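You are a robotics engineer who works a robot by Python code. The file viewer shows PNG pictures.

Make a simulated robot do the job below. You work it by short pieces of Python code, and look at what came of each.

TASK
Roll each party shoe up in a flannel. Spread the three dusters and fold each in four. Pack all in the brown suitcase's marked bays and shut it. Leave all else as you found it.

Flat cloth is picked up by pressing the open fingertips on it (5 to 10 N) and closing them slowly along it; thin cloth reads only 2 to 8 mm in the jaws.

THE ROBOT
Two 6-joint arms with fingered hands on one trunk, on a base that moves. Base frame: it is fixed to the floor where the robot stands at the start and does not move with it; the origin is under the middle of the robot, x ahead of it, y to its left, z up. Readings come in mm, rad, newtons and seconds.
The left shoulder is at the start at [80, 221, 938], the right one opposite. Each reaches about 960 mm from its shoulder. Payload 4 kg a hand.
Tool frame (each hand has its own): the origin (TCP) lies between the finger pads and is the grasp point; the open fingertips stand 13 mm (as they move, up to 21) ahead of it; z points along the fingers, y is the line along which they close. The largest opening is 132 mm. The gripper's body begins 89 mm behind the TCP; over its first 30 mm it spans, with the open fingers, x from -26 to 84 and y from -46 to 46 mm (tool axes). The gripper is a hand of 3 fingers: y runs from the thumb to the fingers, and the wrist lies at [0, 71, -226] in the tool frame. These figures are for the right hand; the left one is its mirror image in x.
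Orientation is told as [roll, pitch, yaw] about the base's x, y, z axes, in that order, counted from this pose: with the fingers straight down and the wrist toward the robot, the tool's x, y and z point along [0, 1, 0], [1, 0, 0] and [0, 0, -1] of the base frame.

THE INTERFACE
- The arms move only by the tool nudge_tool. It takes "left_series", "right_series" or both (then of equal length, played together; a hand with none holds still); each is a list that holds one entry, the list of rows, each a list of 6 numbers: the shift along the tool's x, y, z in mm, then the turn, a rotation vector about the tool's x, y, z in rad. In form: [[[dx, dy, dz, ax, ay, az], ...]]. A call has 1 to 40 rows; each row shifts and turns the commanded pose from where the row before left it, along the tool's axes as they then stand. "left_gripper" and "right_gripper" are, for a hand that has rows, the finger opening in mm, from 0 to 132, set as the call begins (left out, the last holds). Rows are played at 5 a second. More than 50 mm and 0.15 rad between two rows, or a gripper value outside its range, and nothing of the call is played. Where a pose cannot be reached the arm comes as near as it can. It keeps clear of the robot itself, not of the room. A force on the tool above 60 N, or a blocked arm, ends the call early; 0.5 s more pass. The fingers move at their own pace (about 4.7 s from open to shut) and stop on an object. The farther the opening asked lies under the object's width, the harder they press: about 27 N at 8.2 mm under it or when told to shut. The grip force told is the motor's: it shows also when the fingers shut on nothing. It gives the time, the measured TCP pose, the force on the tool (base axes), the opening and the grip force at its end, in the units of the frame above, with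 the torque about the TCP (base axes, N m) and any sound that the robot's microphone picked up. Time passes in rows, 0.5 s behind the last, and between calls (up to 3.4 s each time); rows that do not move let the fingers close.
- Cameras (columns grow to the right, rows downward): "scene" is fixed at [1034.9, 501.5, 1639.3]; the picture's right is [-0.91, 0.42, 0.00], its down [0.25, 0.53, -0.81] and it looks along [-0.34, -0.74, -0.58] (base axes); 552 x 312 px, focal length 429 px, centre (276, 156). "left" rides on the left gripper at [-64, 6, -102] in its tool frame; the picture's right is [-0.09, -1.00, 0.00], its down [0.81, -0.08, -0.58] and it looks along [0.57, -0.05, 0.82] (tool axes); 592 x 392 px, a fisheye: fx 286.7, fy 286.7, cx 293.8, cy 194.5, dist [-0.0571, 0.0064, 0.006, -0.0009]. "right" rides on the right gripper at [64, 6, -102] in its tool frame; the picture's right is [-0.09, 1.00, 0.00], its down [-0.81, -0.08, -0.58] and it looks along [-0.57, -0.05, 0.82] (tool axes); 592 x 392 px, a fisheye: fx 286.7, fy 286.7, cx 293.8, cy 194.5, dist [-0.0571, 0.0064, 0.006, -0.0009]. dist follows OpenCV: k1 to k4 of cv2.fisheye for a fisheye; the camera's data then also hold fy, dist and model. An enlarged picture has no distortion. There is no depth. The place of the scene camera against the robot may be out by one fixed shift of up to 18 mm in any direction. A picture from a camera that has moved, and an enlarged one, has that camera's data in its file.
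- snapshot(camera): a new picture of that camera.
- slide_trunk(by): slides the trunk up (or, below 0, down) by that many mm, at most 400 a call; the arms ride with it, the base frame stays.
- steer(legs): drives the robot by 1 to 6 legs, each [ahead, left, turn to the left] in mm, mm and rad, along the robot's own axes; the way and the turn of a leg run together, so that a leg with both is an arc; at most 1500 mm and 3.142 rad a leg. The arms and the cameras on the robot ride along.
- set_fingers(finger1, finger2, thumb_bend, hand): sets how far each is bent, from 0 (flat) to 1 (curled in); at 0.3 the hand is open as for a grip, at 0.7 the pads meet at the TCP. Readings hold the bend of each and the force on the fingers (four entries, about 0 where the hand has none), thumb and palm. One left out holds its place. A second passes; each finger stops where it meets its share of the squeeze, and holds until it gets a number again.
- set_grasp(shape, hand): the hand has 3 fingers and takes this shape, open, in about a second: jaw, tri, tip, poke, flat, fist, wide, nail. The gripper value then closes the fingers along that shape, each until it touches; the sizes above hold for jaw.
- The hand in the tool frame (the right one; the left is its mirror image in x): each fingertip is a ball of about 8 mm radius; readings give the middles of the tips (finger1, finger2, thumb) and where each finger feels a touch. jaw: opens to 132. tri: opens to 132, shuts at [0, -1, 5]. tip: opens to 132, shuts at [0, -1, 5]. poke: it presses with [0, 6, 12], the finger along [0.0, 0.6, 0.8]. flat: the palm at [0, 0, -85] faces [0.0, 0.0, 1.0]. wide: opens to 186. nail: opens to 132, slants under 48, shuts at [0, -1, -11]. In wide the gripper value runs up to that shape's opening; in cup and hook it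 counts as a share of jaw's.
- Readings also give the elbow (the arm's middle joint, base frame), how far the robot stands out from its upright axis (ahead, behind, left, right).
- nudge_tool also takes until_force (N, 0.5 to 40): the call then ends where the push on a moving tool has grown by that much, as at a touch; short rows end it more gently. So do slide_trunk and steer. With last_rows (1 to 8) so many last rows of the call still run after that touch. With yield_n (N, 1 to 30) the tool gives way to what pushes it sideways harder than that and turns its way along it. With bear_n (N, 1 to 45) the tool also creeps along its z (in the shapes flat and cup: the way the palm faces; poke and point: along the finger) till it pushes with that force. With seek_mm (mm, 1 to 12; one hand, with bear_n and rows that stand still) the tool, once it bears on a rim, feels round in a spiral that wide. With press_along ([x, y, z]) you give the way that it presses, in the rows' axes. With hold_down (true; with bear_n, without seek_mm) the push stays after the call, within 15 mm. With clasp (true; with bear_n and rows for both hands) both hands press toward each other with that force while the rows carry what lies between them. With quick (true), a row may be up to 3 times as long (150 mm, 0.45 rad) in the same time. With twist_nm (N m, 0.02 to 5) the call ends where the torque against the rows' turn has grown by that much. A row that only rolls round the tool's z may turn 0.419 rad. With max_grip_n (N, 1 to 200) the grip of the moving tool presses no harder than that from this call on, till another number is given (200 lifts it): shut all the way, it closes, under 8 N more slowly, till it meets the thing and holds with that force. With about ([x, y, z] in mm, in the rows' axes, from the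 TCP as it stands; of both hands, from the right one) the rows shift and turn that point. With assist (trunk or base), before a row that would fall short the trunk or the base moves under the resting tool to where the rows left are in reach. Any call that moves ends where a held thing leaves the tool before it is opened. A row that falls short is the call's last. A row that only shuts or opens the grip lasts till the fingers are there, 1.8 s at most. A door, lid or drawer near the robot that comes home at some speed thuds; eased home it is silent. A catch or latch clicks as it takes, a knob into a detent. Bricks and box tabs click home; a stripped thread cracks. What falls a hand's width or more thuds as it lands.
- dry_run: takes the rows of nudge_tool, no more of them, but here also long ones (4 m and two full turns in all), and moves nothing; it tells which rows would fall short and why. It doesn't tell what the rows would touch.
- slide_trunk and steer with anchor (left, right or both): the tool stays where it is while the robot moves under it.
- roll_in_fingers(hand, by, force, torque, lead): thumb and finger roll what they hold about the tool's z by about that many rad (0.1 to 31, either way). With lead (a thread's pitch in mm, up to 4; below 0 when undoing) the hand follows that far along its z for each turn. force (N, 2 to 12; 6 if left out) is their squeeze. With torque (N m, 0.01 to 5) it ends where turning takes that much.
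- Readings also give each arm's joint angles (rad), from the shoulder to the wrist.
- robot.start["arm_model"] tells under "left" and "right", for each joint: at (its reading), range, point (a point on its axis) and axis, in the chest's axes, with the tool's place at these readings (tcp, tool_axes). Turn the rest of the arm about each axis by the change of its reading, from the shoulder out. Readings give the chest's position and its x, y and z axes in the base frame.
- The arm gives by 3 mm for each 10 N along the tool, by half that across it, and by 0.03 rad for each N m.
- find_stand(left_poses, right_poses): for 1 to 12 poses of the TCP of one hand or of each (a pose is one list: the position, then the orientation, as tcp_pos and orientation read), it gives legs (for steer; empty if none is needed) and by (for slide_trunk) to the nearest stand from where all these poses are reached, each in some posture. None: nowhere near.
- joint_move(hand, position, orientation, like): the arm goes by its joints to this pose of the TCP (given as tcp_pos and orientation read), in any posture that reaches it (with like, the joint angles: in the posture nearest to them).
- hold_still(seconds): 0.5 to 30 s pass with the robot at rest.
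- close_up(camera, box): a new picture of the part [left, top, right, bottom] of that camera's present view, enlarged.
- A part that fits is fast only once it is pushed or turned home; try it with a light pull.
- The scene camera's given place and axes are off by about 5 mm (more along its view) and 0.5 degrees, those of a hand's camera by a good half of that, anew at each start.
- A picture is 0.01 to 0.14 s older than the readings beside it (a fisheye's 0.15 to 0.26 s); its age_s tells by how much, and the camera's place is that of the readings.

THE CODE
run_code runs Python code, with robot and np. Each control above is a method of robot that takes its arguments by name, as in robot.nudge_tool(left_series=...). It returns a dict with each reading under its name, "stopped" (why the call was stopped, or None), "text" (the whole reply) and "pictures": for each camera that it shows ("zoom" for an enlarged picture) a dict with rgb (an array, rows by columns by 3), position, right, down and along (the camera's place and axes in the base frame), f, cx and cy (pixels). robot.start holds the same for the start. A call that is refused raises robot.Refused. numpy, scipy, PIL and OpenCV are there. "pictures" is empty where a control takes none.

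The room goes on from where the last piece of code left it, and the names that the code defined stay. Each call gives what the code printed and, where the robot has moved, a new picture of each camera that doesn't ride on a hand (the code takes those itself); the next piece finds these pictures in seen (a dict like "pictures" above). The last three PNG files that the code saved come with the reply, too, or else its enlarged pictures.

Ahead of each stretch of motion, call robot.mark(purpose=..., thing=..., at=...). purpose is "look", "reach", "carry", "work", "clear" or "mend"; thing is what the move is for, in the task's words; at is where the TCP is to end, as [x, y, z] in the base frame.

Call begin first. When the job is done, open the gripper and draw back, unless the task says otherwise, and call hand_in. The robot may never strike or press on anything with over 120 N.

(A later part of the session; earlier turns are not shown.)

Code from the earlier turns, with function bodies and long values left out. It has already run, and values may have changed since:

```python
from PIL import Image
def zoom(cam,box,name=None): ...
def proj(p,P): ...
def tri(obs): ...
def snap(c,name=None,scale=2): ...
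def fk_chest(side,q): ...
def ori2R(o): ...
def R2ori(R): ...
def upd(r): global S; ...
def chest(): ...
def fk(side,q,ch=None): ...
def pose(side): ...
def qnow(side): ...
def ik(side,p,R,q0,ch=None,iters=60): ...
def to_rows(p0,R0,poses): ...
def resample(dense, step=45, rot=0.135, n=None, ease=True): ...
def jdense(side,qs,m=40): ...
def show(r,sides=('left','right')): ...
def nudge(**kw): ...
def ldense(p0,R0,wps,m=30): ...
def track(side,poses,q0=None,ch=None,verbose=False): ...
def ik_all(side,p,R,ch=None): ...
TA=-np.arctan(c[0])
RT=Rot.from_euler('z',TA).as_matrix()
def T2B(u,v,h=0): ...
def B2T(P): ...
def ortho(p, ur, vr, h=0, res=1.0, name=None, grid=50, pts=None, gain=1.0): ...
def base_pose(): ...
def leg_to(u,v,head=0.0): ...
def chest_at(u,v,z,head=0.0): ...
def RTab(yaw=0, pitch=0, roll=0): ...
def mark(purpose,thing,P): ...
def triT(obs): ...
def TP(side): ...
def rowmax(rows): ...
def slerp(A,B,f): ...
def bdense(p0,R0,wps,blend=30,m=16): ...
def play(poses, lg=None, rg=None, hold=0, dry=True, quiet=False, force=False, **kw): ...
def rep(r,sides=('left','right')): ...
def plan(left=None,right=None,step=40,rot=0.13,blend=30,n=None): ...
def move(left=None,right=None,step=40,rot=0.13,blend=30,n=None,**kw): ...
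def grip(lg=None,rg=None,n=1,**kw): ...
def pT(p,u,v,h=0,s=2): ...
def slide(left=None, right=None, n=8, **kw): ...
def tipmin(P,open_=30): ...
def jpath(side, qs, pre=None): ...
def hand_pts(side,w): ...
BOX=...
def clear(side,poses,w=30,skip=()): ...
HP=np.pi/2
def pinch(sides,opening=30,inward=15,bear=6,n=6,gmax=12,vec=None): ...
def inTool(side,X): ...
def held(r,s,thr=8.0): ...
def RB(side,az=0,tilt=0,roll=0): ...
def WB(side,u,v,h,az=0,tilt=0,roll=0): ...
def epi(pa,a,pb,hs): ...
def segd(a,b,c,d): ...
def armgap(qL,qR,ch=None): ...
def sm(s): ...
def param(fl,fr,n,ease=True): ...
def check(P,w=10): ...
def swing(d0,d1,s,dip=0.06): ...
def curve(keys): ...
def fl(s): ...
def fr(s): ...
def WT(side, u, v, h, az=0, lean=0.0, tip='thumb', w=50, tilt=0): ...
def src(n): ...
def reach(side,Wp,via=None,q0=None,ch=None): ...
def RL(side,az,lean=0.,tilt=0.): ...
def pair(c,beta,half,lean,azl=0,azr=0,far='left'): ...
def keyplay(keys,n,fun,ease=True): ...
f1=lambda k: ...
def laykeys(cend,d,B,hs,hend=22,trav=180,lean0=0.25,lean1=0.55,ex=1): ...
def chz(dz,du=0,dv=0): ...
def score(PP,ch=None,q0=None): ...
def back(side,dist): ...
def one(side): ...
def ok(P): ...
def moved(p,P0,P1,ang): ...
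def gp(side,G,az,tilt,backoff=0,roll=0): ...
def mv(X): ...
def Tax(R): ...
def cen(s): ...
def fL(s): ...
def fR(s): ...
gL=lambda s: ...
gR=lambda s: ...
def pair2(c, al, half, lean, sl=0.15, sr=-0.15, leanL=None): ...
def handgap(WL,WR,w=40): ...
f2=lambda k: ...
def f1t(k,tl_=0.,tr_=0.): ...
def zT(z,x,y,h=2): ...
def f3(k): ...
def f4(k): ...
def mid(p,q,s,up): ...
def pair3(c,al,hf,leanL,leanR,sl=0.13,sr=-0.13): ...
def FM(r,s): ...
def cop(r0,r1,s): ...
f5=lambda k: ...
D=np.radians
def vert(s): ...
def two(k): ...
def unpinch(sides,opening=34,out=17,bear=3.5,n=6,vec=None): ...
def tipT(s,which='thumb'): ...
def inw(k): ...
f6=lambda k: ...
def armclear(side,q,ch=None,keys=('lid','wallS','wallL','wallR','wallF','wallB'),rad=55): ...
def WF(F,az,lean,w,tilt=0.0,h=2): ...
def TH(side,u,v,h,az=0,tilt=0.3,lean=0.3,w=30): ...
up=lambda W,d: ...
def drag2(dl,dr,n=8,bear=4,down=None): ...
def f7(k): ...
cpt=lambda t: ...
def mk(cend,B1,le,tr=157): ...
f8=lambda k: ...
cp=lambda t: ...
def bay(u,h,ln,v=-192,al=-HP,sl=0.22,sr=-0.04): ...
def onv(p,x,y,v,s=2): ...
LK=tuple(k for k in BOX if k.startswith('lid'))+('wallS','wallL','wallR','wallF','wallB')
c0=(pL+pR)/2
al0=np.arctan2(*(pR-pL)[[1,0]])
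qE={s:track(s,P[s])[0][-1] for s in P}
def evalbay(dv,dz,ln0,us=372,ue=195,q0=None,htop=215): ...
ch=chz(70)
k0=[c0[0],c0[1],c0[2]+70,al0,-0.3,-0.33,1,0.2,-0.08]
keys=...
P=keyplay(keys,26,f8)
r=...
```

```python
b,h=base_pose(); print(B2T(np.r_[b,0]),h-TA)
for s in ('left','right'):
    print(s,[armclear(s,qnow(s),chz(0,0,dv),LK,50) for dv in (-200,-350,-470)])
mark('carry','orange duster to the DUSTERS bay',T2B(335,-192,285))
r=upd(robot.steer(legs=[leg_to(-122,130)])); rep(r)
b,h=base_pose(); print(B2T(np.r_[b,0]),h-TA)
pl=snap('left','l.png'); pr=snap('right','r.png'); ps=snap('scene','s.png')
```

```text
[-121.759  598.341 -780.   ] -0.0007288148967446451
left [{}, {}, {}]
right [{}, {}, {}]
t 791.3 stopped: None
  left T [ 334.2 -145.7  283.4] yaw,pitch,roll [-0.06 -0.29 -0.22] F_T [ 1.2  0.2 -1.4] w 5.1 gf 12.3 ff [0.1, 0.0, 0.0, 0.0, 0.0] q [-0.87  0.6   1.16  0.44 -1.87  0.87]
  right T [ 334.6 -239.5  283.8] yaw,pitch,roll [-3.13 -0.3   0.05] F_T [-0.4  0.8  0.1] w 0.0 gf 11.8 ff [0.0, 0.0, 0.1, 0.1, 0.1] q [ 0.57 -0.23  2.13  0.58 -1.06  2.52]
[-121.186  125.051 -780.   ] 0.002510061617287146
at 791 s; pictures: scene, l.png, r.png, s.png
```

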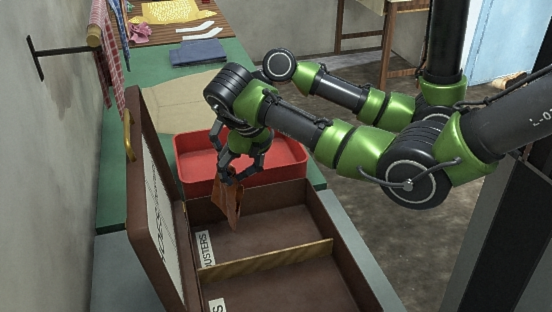

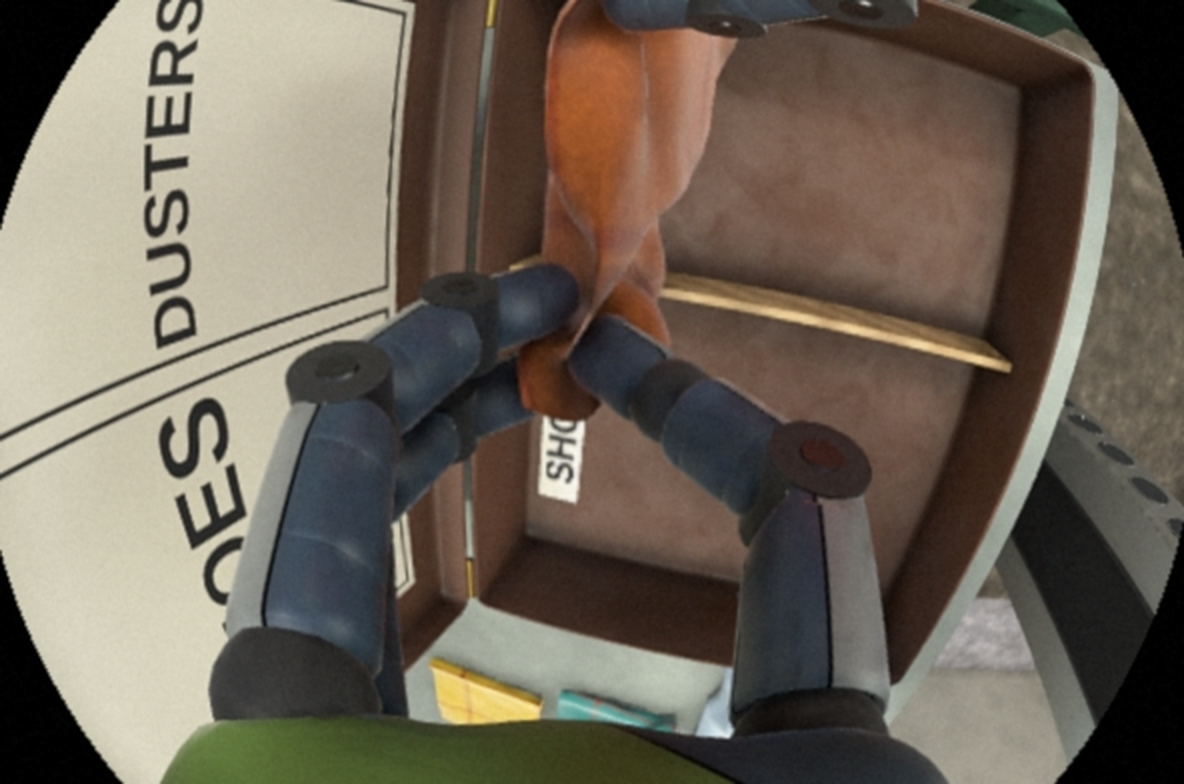

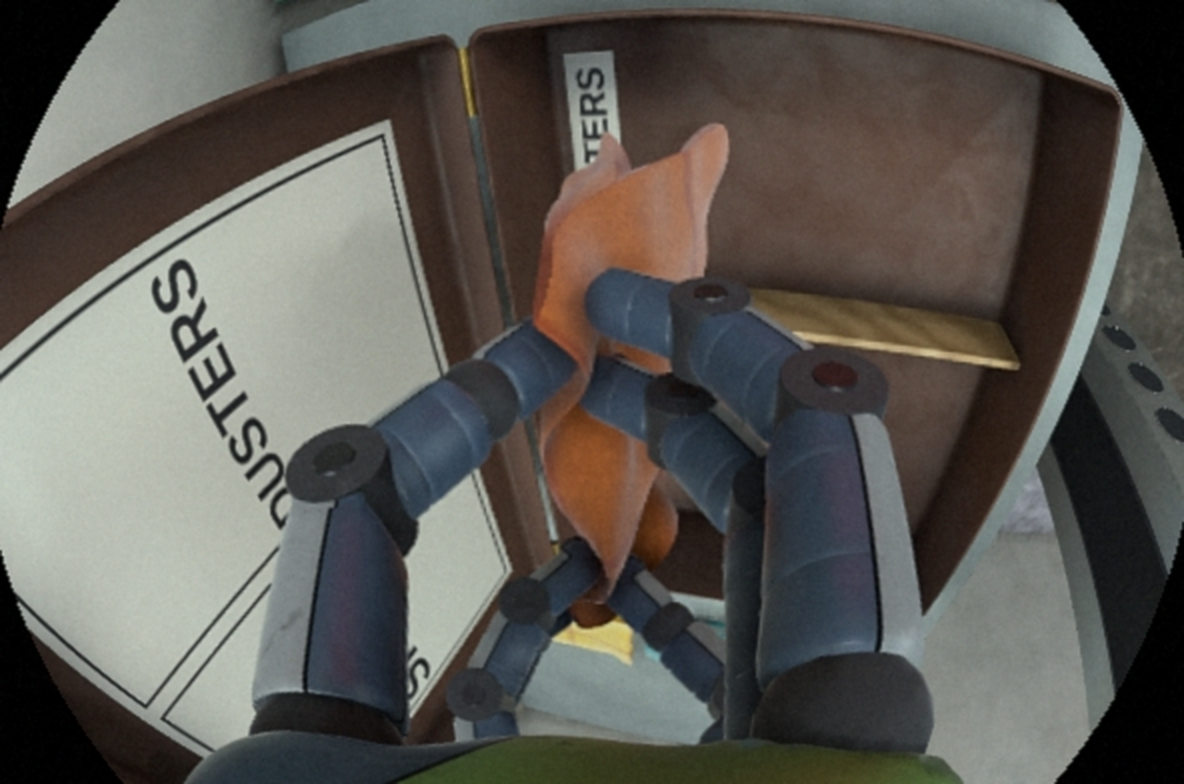

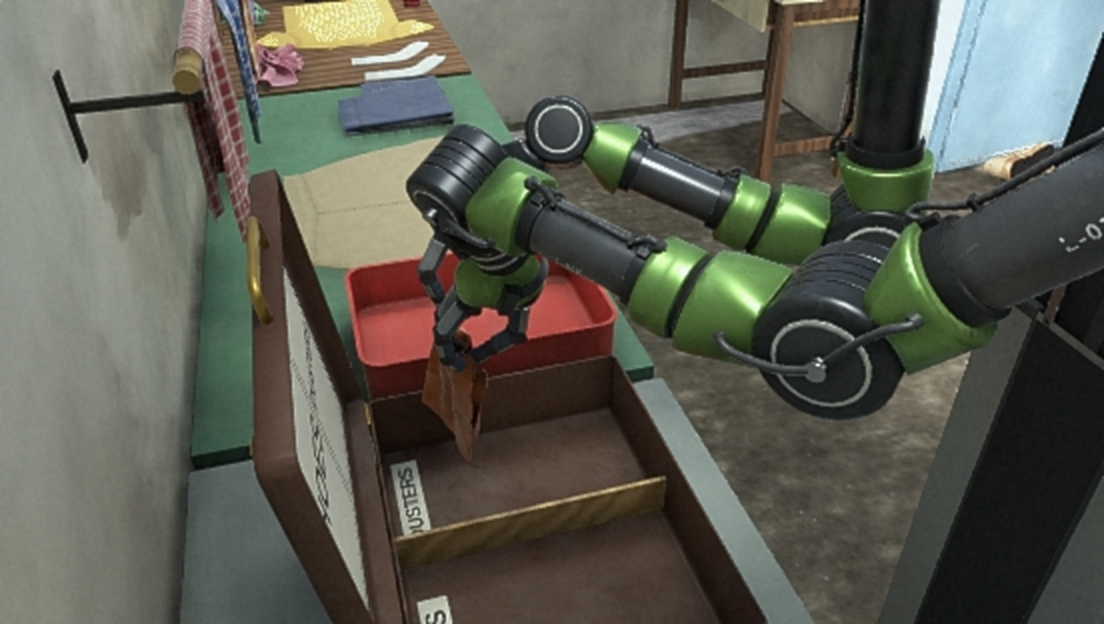

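```python
def t2(*obs): return triT([(p,x/2,y/2) for p,x,y in obs])
print('div top front',t2((pl,1010,368),(pr,1017,366)),t2((pl,1010,368),(pr,1017,366),(ps,665,478)))
print('rim FR',t2((pl,1090,68),(pr,1117,97)),t2((pl,1090,68),(pr,1117,97),(ps,612,357)))
print('floor FR',t2((pl,1020,88),(pr,1042,72)),t2((pl,1020,88),(pr,1042,72),(ps,610,404)))
a=ortho(pl,(60,520),(-360,200),h=100,res=0.7,name='o1.png'); b_=ortho(pr,(60,520),(-360,200),h=100,res=0.7,name='o2.png')
Image.fromarray(((a.astype(int)+b_)/2).astype(np.uint8)).save('o3.png')
```

```text
div top front (array([ 114.9, -113.9,   66.6]), array([2., 2.])) (array([ 104.7, -109.5,   57.5]), array([6.5, 3.1, 8.4]))
rim FR (array([ 113.9, -306.2,  109.1]), array([1.8, 1.8])) (array([ 104.2, -308.4,  100.5]), array([5.4, 2.5, 6.3]))
floor FR (array([ 114.4, -304.7,   12.8]), array([2.6, 2.6])) (array([ 108.4, -305.5,   12.5]), array([ 7.9,  2.7, 10.6]))
at 791 s; pictures: o1.png, o2.png, o3.png
```

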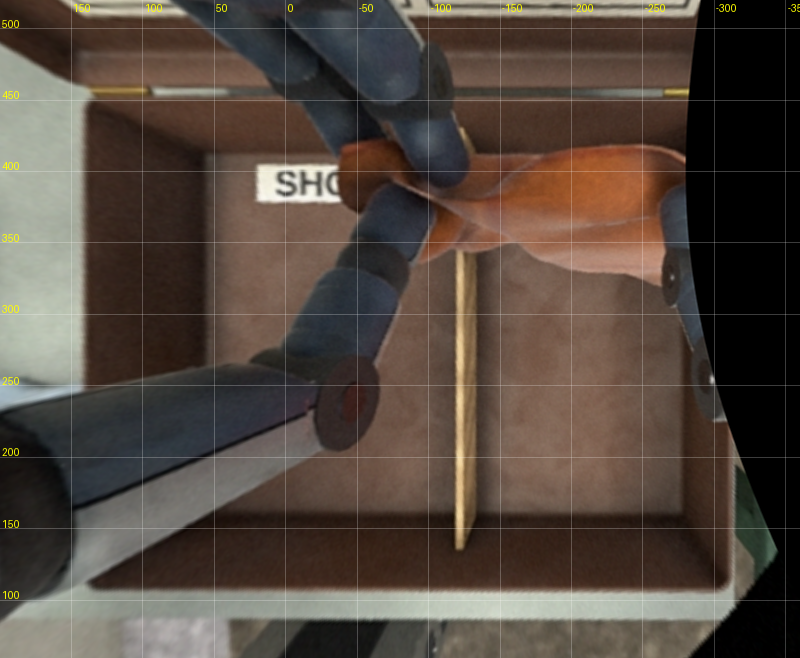

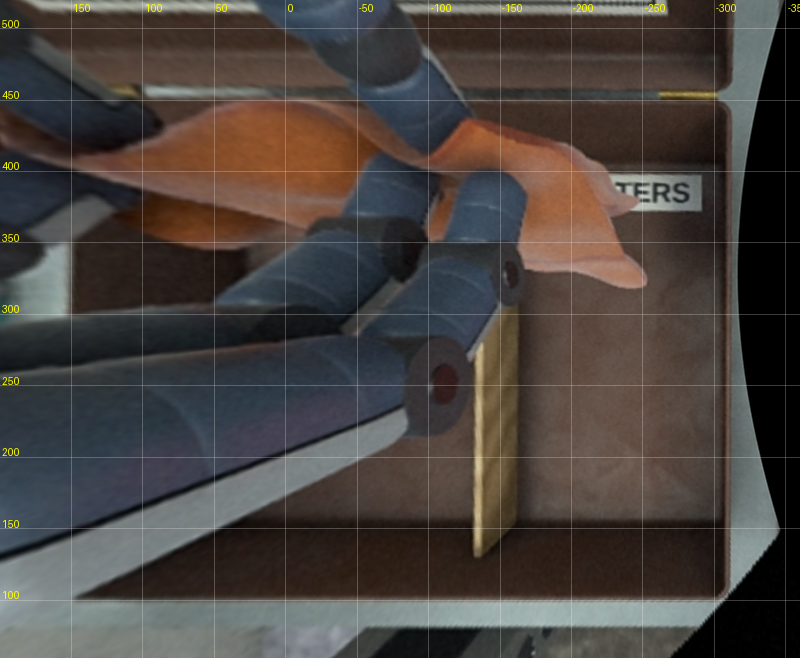

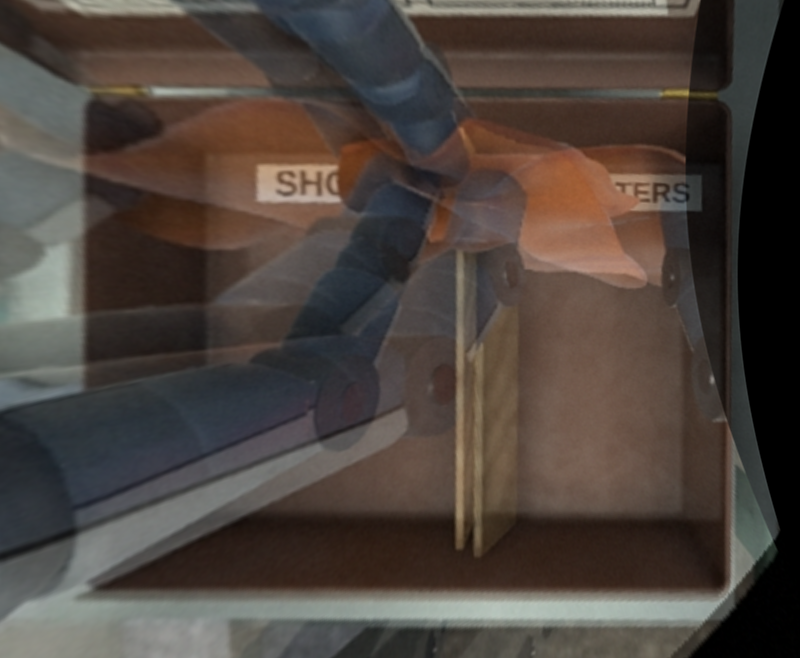

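```python
BOX.update(wallL=((105,452),(137,144),(0,104)),wallR=((105,452),(-313,-306),(0,104)),wallF=((103,112),(-313,144),(0,104)),wallB=((445,453),(-313,144),(0,104)),div=((105,450),(-117,-109),(0,67)))
def allclear(P,w=10):
    o={}
    for s in P:
        for k,v in clear(s,P[s],w).items(): o[s[0]+':'+k]=v[0]
    return o
for v in (-195,-200,-205,-210):
  for sl,sr in ((0.22,-0.04),(0.18,-0.08),(0.14,-0.12),(0.26,0.0)):
    W=f8(np.array(bay(205,36,-0.28,v,-HP,sl,sr))); print(v,sl,sr,allclear({s:[W[s]] for s in W},28),handgap(W['left'],W['right'],28))
zz=zoom('scene',[195,160,275,240],'z1.png')
```

```text
-195 0.22 -0.04 {'l:wallF': 18.1, 'l:div': 5.4, 'r:wallR': 11.6, 'r:wallF': 17.7} 10.0
-195 0.18 -0.08 {'l:wallF': 18.0, 'l:div': 6.0, 'r:wallR': 9.0, 'r:wallF': 17.6} 11.6
-195 0.14 -0.12 {'l:wallF': 18.0, 'l:div': 6.6, 'r:wallR': 6.9, 'r:wallF': 17.5} 13.2
-195 0.26 0.0 {'l:wallF': 18.2, 'l:div': 4.9, 'r:wallR': 14.1, 'r:wallF': 17.9} 8.5
-200 0.22 -0.04 {'l:wallF': 18.1, 'l:div': 10.4, 'r:wallR': 11.8, 'r:wallF': 17.7} 10.0
-200 0.18 -0.08 {'l:wallF': 18.0, 'l:div': 11.0, 'r:wallR': 9.9, 'r:wallF': 17.6} 11.6
-200 0.14 -0.12 {'l:wallF': 18.0, 'l:div': 11.6, 'r:wallR': 8.5, 'r:wallF': 17.5} 13.2
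-200 0.26 0.0 {'l:wallF': 18.2, 'l:div': 9.9, 'r:wallR': 14.1, 'r:wallF': 17.9} 8.5
-205 0.22 -0.04 {'l:wallF': 18.1, 'l:div': 15.1, 'r:wallR': 12.7, 'r:wallF': 17.7} 10.0
-205 0.18 -0.08 {'l:wallF': 18.0, 'l:div': 16.0, 'r:wallR': 11.5, 'r:wallF': 17.6} 11.6
-205 0.14 -0.12 {'l:wallF': 18.0, 'l:div': 16.6, 'r:wallR': 10.9, 'r:wallF': 17.5} 13.2
-205 0.26 0.0 {'l:wallF': 18.2, 'l:div': 13.6, 'r:wallR': 14.4, 'r:wallF': 17.9} 8.5
-210 0.22 -0.04 {'l:wallF': 18.1, 'l:div': 18.9, 'r:wallR': 14.3, 'r:wallF': 17.7} 10.0
-210 0.18 -0.08 {'l:wallF': 18.0, 'l:div': 20.5, 'r:wallR': 13.8, 'r:wallF': 17.6} 11.6
-210 0.14 -0.12 {'l:wallF': 18.0, 'l:div': 21.6, 'r:wallR': 13.8, 'r:wallF': 17.5} 13.2
-210 0.26 0.0 {'l:wallF': 18.2, 'l:div': 17.3, 'r:wallR': 15.3, 'r:wallF': 17.9} 8.5
at 791 s; pictures: z1.png
```

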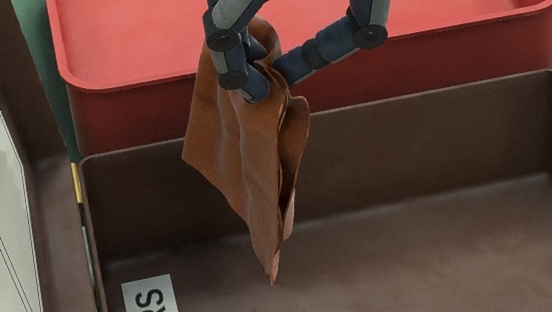

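```python
print(onv(zz,273,285,-125,1),onv(zz,183,160,-265,1))
def bay(u,h,ln,v=-207,al=-HP,sl=0.24,sr=-0.02): return [u,v,h,al,ln,ln,1,sl,sr]
for k in list(BOX):
    if k.startswith('lid'): b=BOX[k]; BOX[k]=((b[0][0]+8,b[0][1]+10),b[1],b[2])
ch=chz(-60)
kA=[bay(334.5,223.5,-0.3,v=-192.5,sl=0.22,sr=-0.04),bay(375,208,-0.3,v=-204),bay(398,182,-0.3)]
PA=keyplay(kA,6,f8); print(score(PA,ch),allclear(PA))
kB=[bay(398,182,-0.3),bay(372,152,-0.3),bay(335,116,-0.3),bay(280,68,-0.29),bay(235,40,-0.28)]
PB=keyplay(kB,14,f8); qA={s:track(s,PA[s],None,ch)[0][-1] for s in PA}; print(score(PB,ch,qA),allclear(PB)); print([armclear('left',qA['left'],ch,LK,45)])
```

```text
[ 341.2 -125.   137.9] [ 373.  -265.   124.8]
{'left': (0.1, 'q5', 1.84, 'q6', 0.83, 'elb', 0.63), 'right': (0.0, 'q5', 1.05, 'q6', 2.54, 'elb', 1.86)} {'l:lid': 24.4, 'l:lid0': 7.9, 'l:lid1': 15.5, 'l:lid3': 24.3, 'r:lid0': 10.3, 'r:lid1': 16.7}
{'left': (0.1, 'q5', 1.6, 'q6', 0.75, 'elb', 0.64), 'right': (0.1, 'q5', 0.91, 'q6', 2.5, 'elb', 1.7)} {'l:div': 17.2, 'l:lid0': 13.0, 'l:lid1': 21.5, 'r:wallR': 17.8, 'r:lid0': 14.2, 'r:lid1': 22.6}
[{'lid2': 58, 'lid3': 37, 'lid4': 44}]
at 791 s; pictures: none, as the robot has not moved
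```

```python
mark('carry','orange duster into the DUSTERS bay',T2B(235,-207,38))
r=upd(robot.slide_trunk(by=-60))
kA=[bay(334.5,223.5,-0.3,v=-192.5,sl=0.22,sr=-0.04),bay(373,210,-0.3,v=-204),bay(395,186,-0.3)]
PA=keyplay(kA,6,f8); r=play(PA)
zz=zoom('scene',[185,165,295,275],'z1.png'); pr=snap('right','r.png')
kB=[bay(395,186,-0.3),bay(368,157,-0.3),bay(333,122,-0.3),bay(290,84,-0.29),bay(262,62,-0.28)]
PB=keyplay(kB,11,f8); r=play(PB)
zz=zoom('scene',[185,175,325,290],'z2.png'); pr=snap('right','r.png'); pl=snap('left','l.png')
```

```text
t 794.4 stopped: None
  left T [ 394.9 -159.2  184.9] yaw,pitch,roll [-0.07 -0.29 -0.25] F_T [ 1.1 -1.  -1.3] w 5.3 gf 11.9 ff [0.1, 0.1, 0.0, 0.0, 0.1] q [-0.8   0.8   0.68  0.42 -1.64  0.68]
  right T [ 394.8 -254.8  185.2] yaw,pitch,roll [-3.14 -0.3   0.02] F_T [-0.5  1.4  0.1] w 0.0 gf 11.2 ff [0.0, 0.1, 0.1, 0.0, 0.0] q [ 0.5  -0.1   1.89  0.55 -0.93  2.52]
t 797.5 stopped: None
  left T [ 262.1 -158.4   62.5] yaw,pitch,roll [-0.07 -0.28 -0.25] F_T [ 1.7 -1.6 -1.7] w 5.3 gf 11.7 ff [0.0, 0.1, 0.0, 0.0, 0.0] q [-0.97  0.56  0.74  0.46 -1.41  0.74]
  right T [ 262.  -255.2   62.3] yaw,pitch,roll [-3.13 -0.28  0.02] F_T [-0.8  2.3  0.7] w 0.0 gf 12.5 ff [0.0, 0.1, 0.1, 0.0, 0.0] q [ 0.77 -0.34  1.75  0.92 -0.84  1.94]
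at 797 s; pictures: scene, z2.png, r.png, l.png
```

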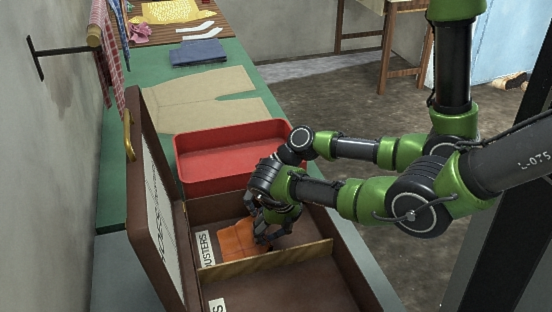

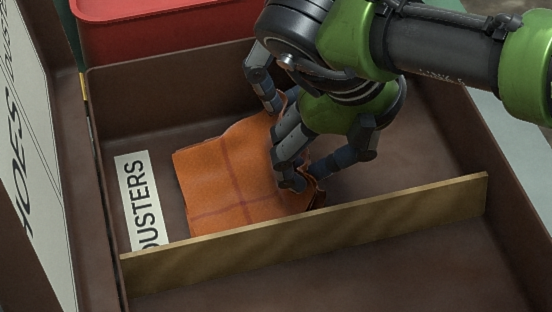

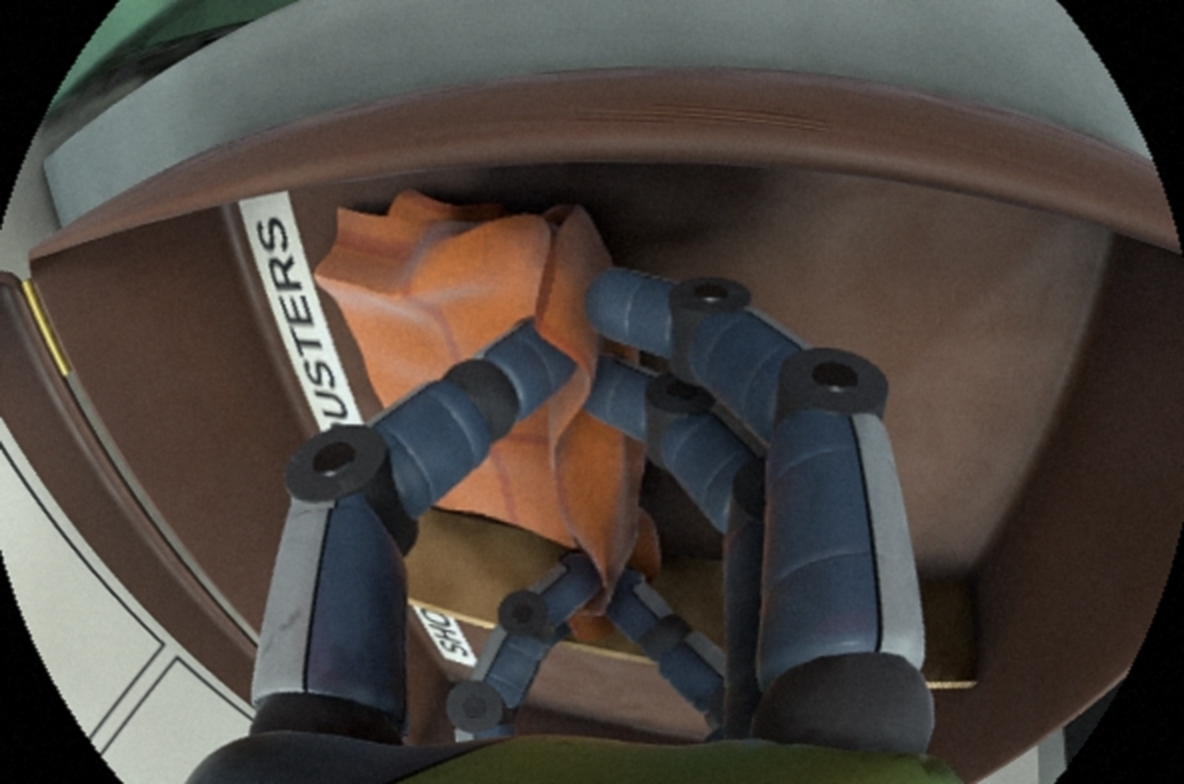

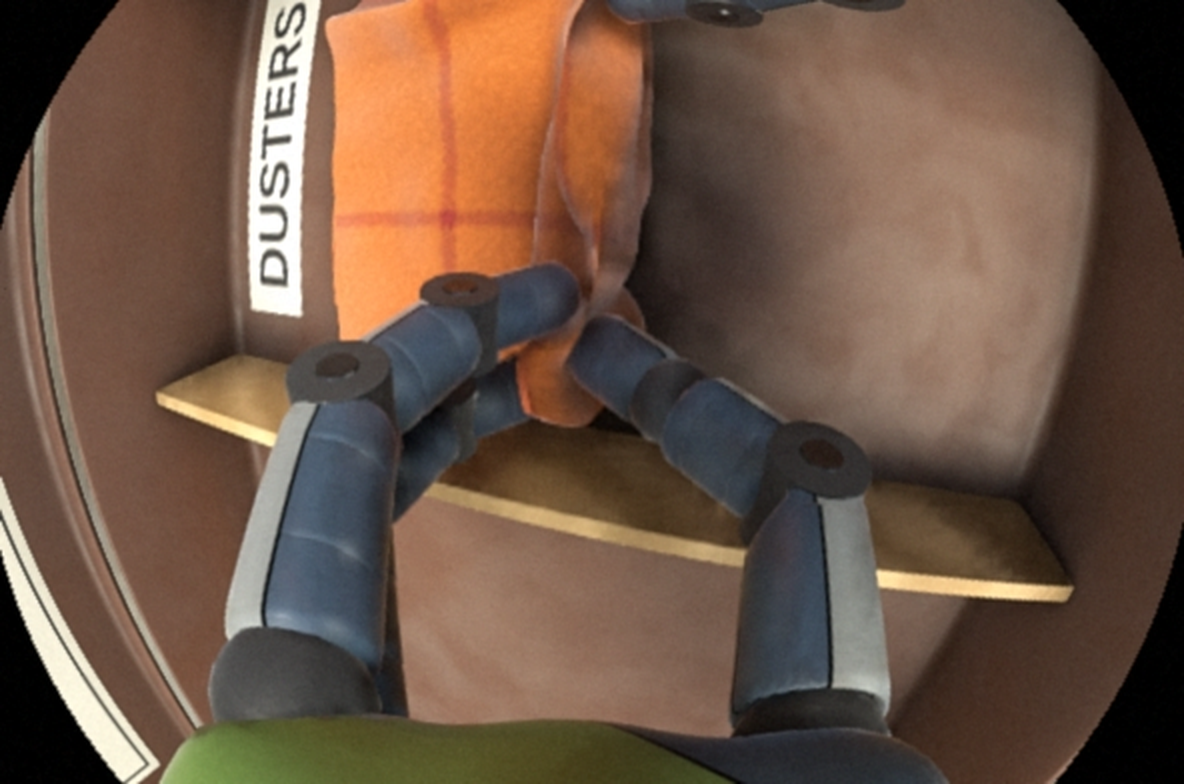

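```python
kC=[bay(262,62,-0.28),bay(240,47,-0.28,v=-210),bay(220,36,-0.28,v=-212)]
PC=keyplay(kC,6,f8); print(allclear(PC)); r=play(PC,until_force=5)
zz=zoom('scene',[185,195,325,275],'z2.png'); pr=snap('right','r.png'); pl=snap('left','l.png')
```

```text
{'l:div': 19.3, 'r:wallR': 15.5}
t 800.1 stopped: None
  left T [ 219.7 -163.6   35.8] yaw,pitch,roll [-0.07 -0.27 -0.25] F_T [ 2.1 -1.2 -1.8] w 5.3 gf 12.1 ff [0.1, 0.0, 0.0, 0.1, 0.0] q [-1.04  0.53  0.7   0.48 -1.33  0.78]
  right T [ 219.5 -260.4   36.1] yaw,pitch,roll [-3.13 -0.28  0.02] F_T [-0.3  2.7  0.3] w 0.0 gf 11.9 ff [0.0, 0.1, 0.0, 0.1, 0.0] q [ 0.92 -0.38  1.7   1.02 -0.9   1.73]
at 800 s; pictures: scene, z2.png, r.png, l.png
```

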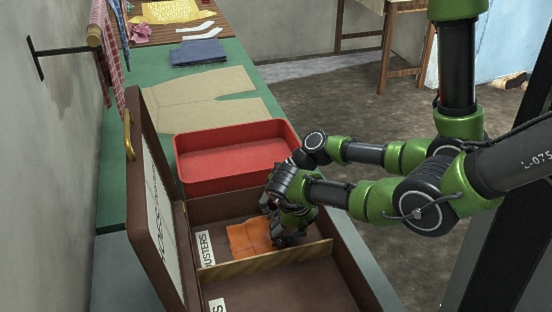

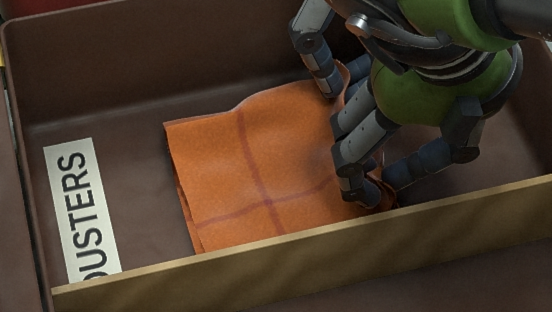

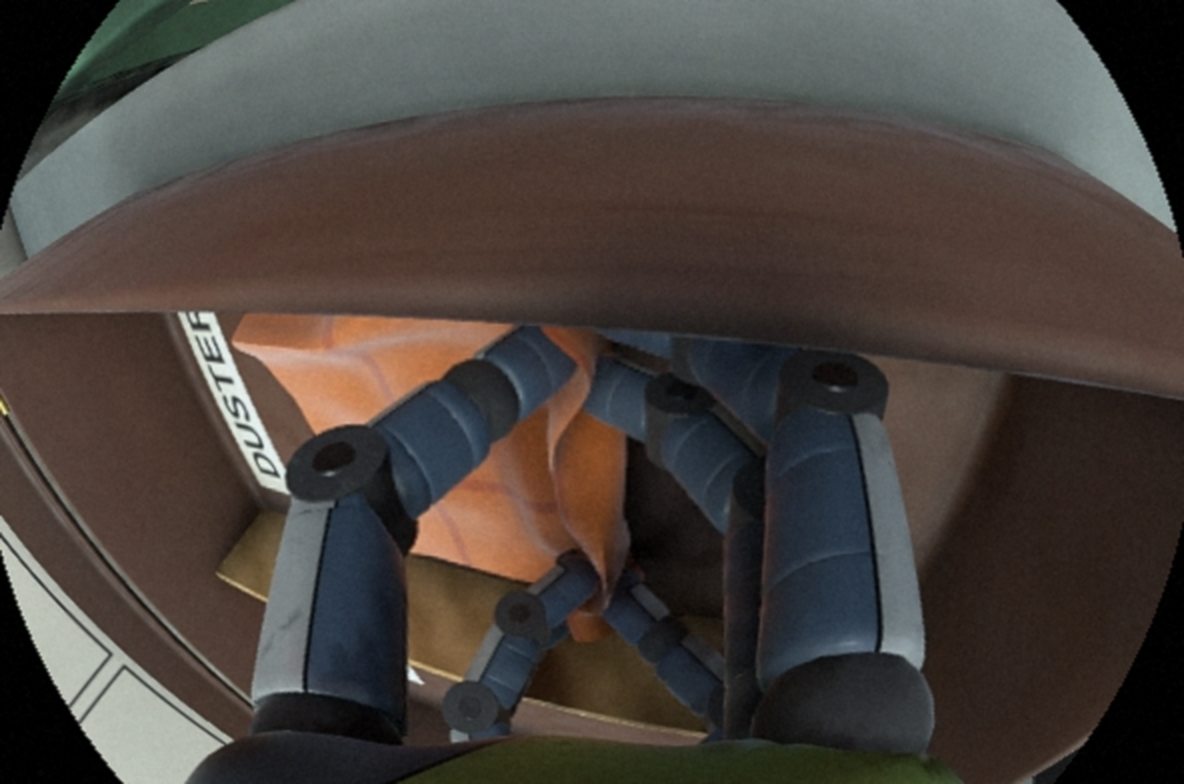

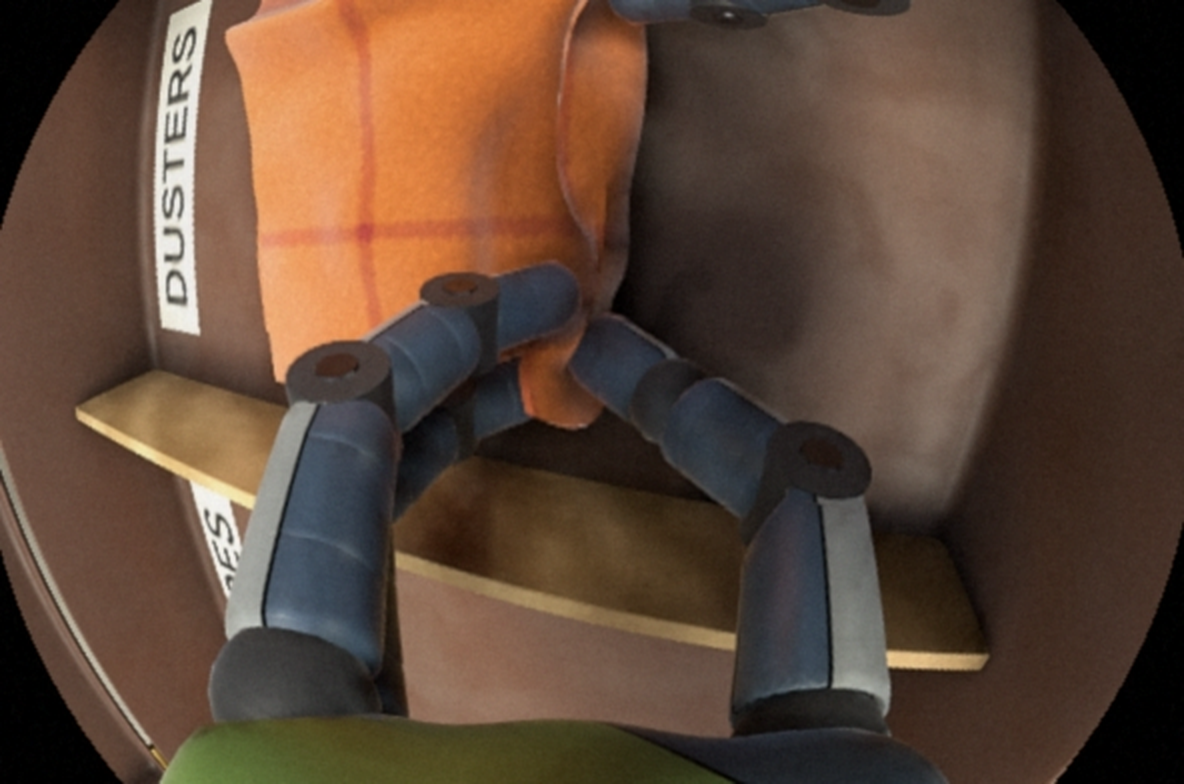

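```python
mark('clear','orange duster',T2B(215,-205,110))
r=grip(28,28,n=3)
KL=[back('left',18),None]; KR=[back('right',18),None]
W=f8(np.array(bay(222,112,-0.2,v=-205))); KL[1]=W['left']; KR[1]=W['right']
P=plan(KL,KR,step=18,blend=10); print(allclear(P,28),ok(P),min(handgap(a,b,28) for a,b in zip(P['left'],P['right'])))
if ok(P)[0]: r=play(P)
zz=zoom('scene',[185,195,325,275],'z2.png'); pr=snap('right','r.png'); pl=snap('left','l.png')
```

```text
t 802.1 stopped: None
  left T [ 220.1 -163.8   36. ] yaw,pitch,roll [-0.07 -0.27 -0.25] F_T [ 1.1  1.4 -1.6] w 28.2 gf 0.1 ff [0.0, 0.1, 0.1, 0.0, 0.0] q [-1.04  0.53  0.7   0.48 -1.32  0.78]
  right T [ 219.8 -260.8   36. ] yaw,pitch,roll [-3.13 -0.28  0.02] F_T [0.5 0.3 0.1] w 29.2 gf 0.0 ff [0.1, 0.0, 0.0, 0.0, 0.0] q [ 0.92 -0.38  1.7   1.02 -0.9   1.73]
  > left_mean force: [1.56, 0.74, -1.17]
  > right_mean force: [0.39, 0.52, 0.18]
{'l:div': 20.3, 'r:wallR': 20.3} (False, "right hand would fall short: row 3, 4, 5, 6 (row 3: the arm would meet the robot's body; short by 11.0 mm and 0.017 rad; the last pose is in reach wit") 9.2
at 802 s; pictures: scene, z2.png, r.png, l.png
```

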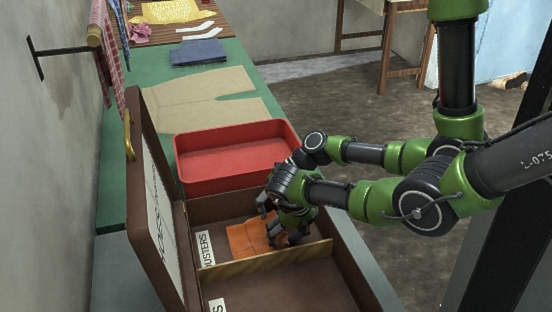

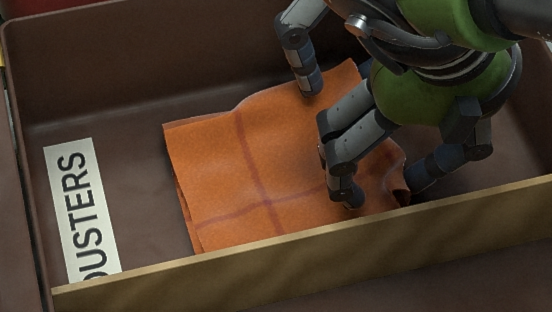

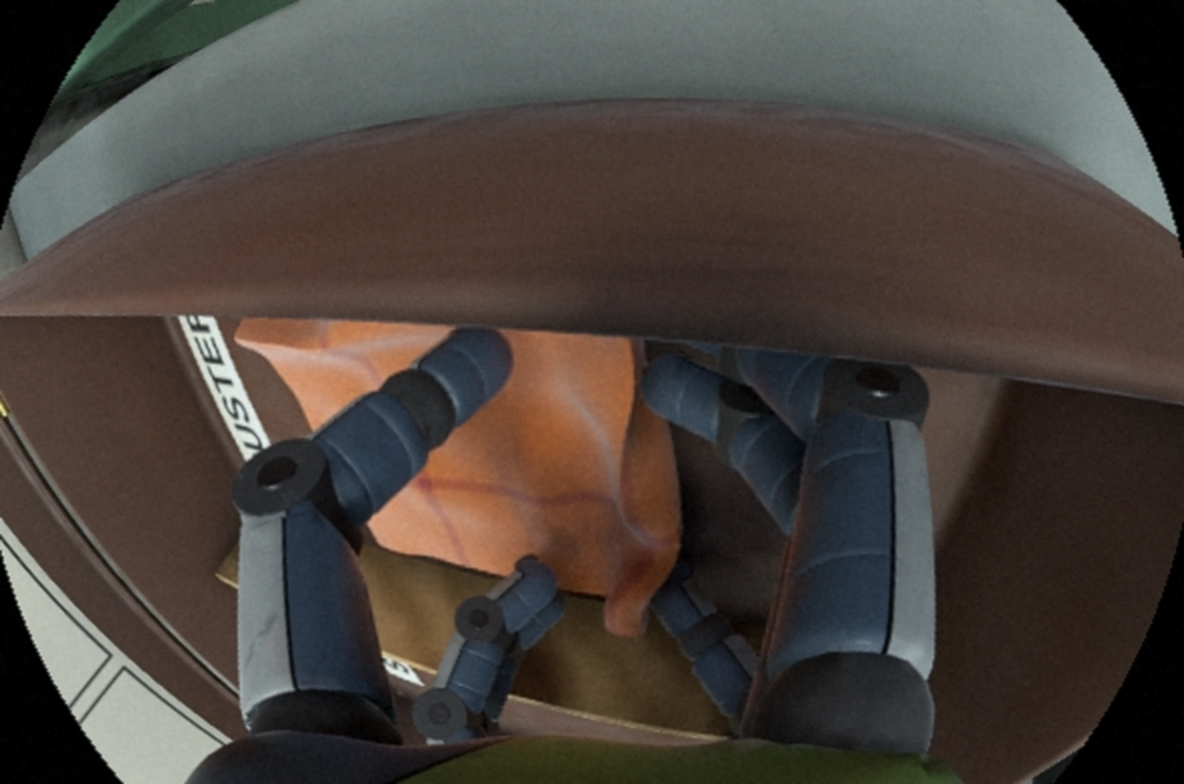

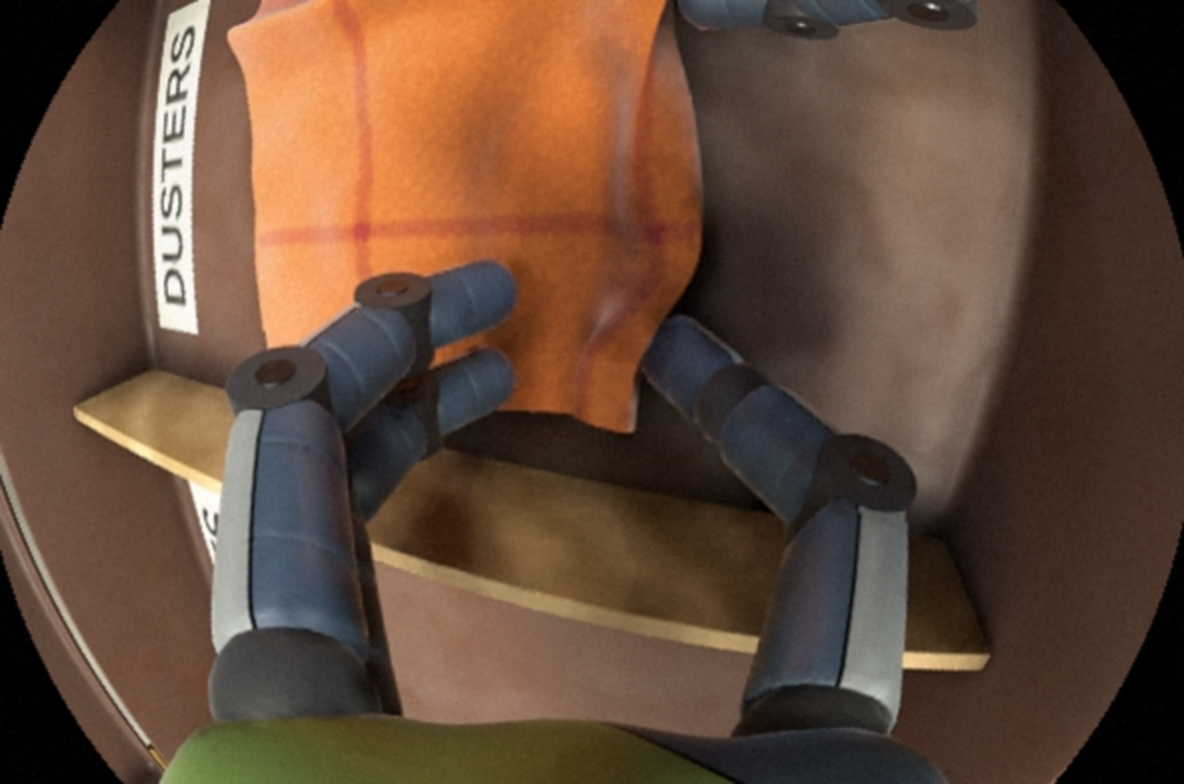

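```python
for (u,h,ln,ex) in ((250,140,-0.12,1),(270,150,-0.2,1),(290,170,-0.2,1),(250,150,-0.05,8)):
    k=bay(u,h,ln,v=-200); k[6]=ex; W=f8(np.array(k))
    mid=lambda s:(back(s,20)[0]+RT@np.array([-6,0,0.]),pose(s)[1])
    P=plan([mid('left'),W['left']],[mid('right'),W['right']],step=22,blend=10); print((u,h,ln,ex),allclear(P,28),ok(P),len(P['left']))
```

```text
(250, 140, -0.12, 1) {'l:div': 20.1, 'r:wallR': 20.2} (False, "right hand would fall short: row 3, 4, 5, 6, 7 (row 3: the arm would meet the robot's body; short by 18.0 mm and 0.035 rad; another posture of the arm") 7
(270, 150, -0.2, 1) {'l:div': 20.2, 'r:wallR': 20.3} (False, "right hand would fall short: row 3, 4, 5, 6, 7, 8 (row 3: the arm would meet the robot's body; short by 16.0 mm and 0.017 rad; another posture of the ") 8
(290, 170, -0.2, 1) {'l:div': 20.1, 'r:wallR': 20.2} (False, "right hand would fall short: row 3, 4, 5, 6, 7, 8, 9 (row 3: the arm would meet the robot's body; short by 18.0 mm and 0.017 rad; another posture of t") 9
(250, 150, -0.05, 8) {'l:div': 20.0, 'r:wallR': 20.2} (False, "right hand would fall short: row 3, 4, 5, 6, 7 (row 3: the arm would meet the robot's body; short by 19.0 mm and 0.035 rad; another posture of the arm") 7
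at 802 s; pictures: scene
```

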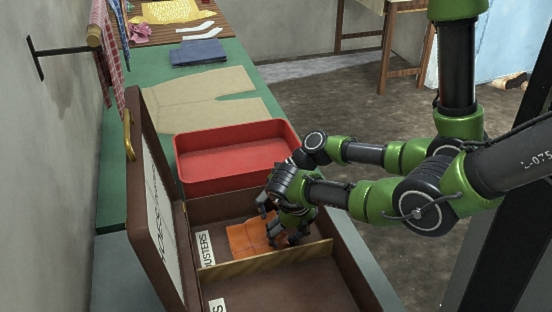

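```python
P={s:[(pose(s)[0]+RT@np.array(d),pose(s)[1]) for d in ((-5,0,2.),(-11,0,6.),(-15,0,13.))] for s in ('left','right')}
print(allclear(P,28),ok(P))
if ok(P)[0]:
    r=play(P)
    mark('clear','orange duster',T2B(205,-212,160))
    r=upd(robot.slide_trunk(by=110)); rep(r)
zz=zoom('scene',[185,195,325,275],'z2.png'); pr=snap('right','r.png'); pl=snap('left','l.png')
```

```text
{'l:wallF': 18.4, 'l:div': 20.8, 'r:wallR': 17.7, 'r:wallF': 17.6} (True, 'every row is in reach')
t 803.1 stopped: None
  left T [ 205.2 -163.6   49.3] yaw,pitch,roll [-0.07 -0.27 -0.25] F_T [ 1.2  0.8 -1.8] w 28.2 gf 0.1 ff [0.1, 0.2, 0.0, 0.0, 0.0] q [-1.06  0.47  0.84  0.48 -1.39  0.84]
  right T [ 204.6 -260.5   49. ] yaw,pitch,roll [-3.13 -0.28  0.02] F_T [-0.1 -0.4  0.1] w 29.2 gf 0.0 ff [0.1, 0.1, 0.0, 0.1, 0.1] q [ 0.97 -0.42  1.76  1.   -0.96  1.72]
t 804.8 stopped: None
  left T [ 205.3 -164.7  136. ] yaw,pitch,roll [-0.07 -0.27 -0.25] F_T [ 1.2  1.  -1.2] w 28.2 gf 0.1 ff [0.0, 0.1, 0.1, 0.0, 0.0] q [-1.06  0.48  0.84  0.48 -1.39  0.84]
  right T [ 204.9 -260.8  135.5] yaw,pitch,roll [-3.13 -0.28  0.02] F_T [-0.4 -0.1 -0.1] w 29.2 gf 0.0 ff [0.0, 0.1, 0.0, 0.1, 0.0] q [ 0.97 -0.42  1.76  1.   -0.96  1.72]
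  > right hand out of reach, approached as far as the arm can: row 1
at 805 s; pictures: scene, z2.png, r.png, l.png
```

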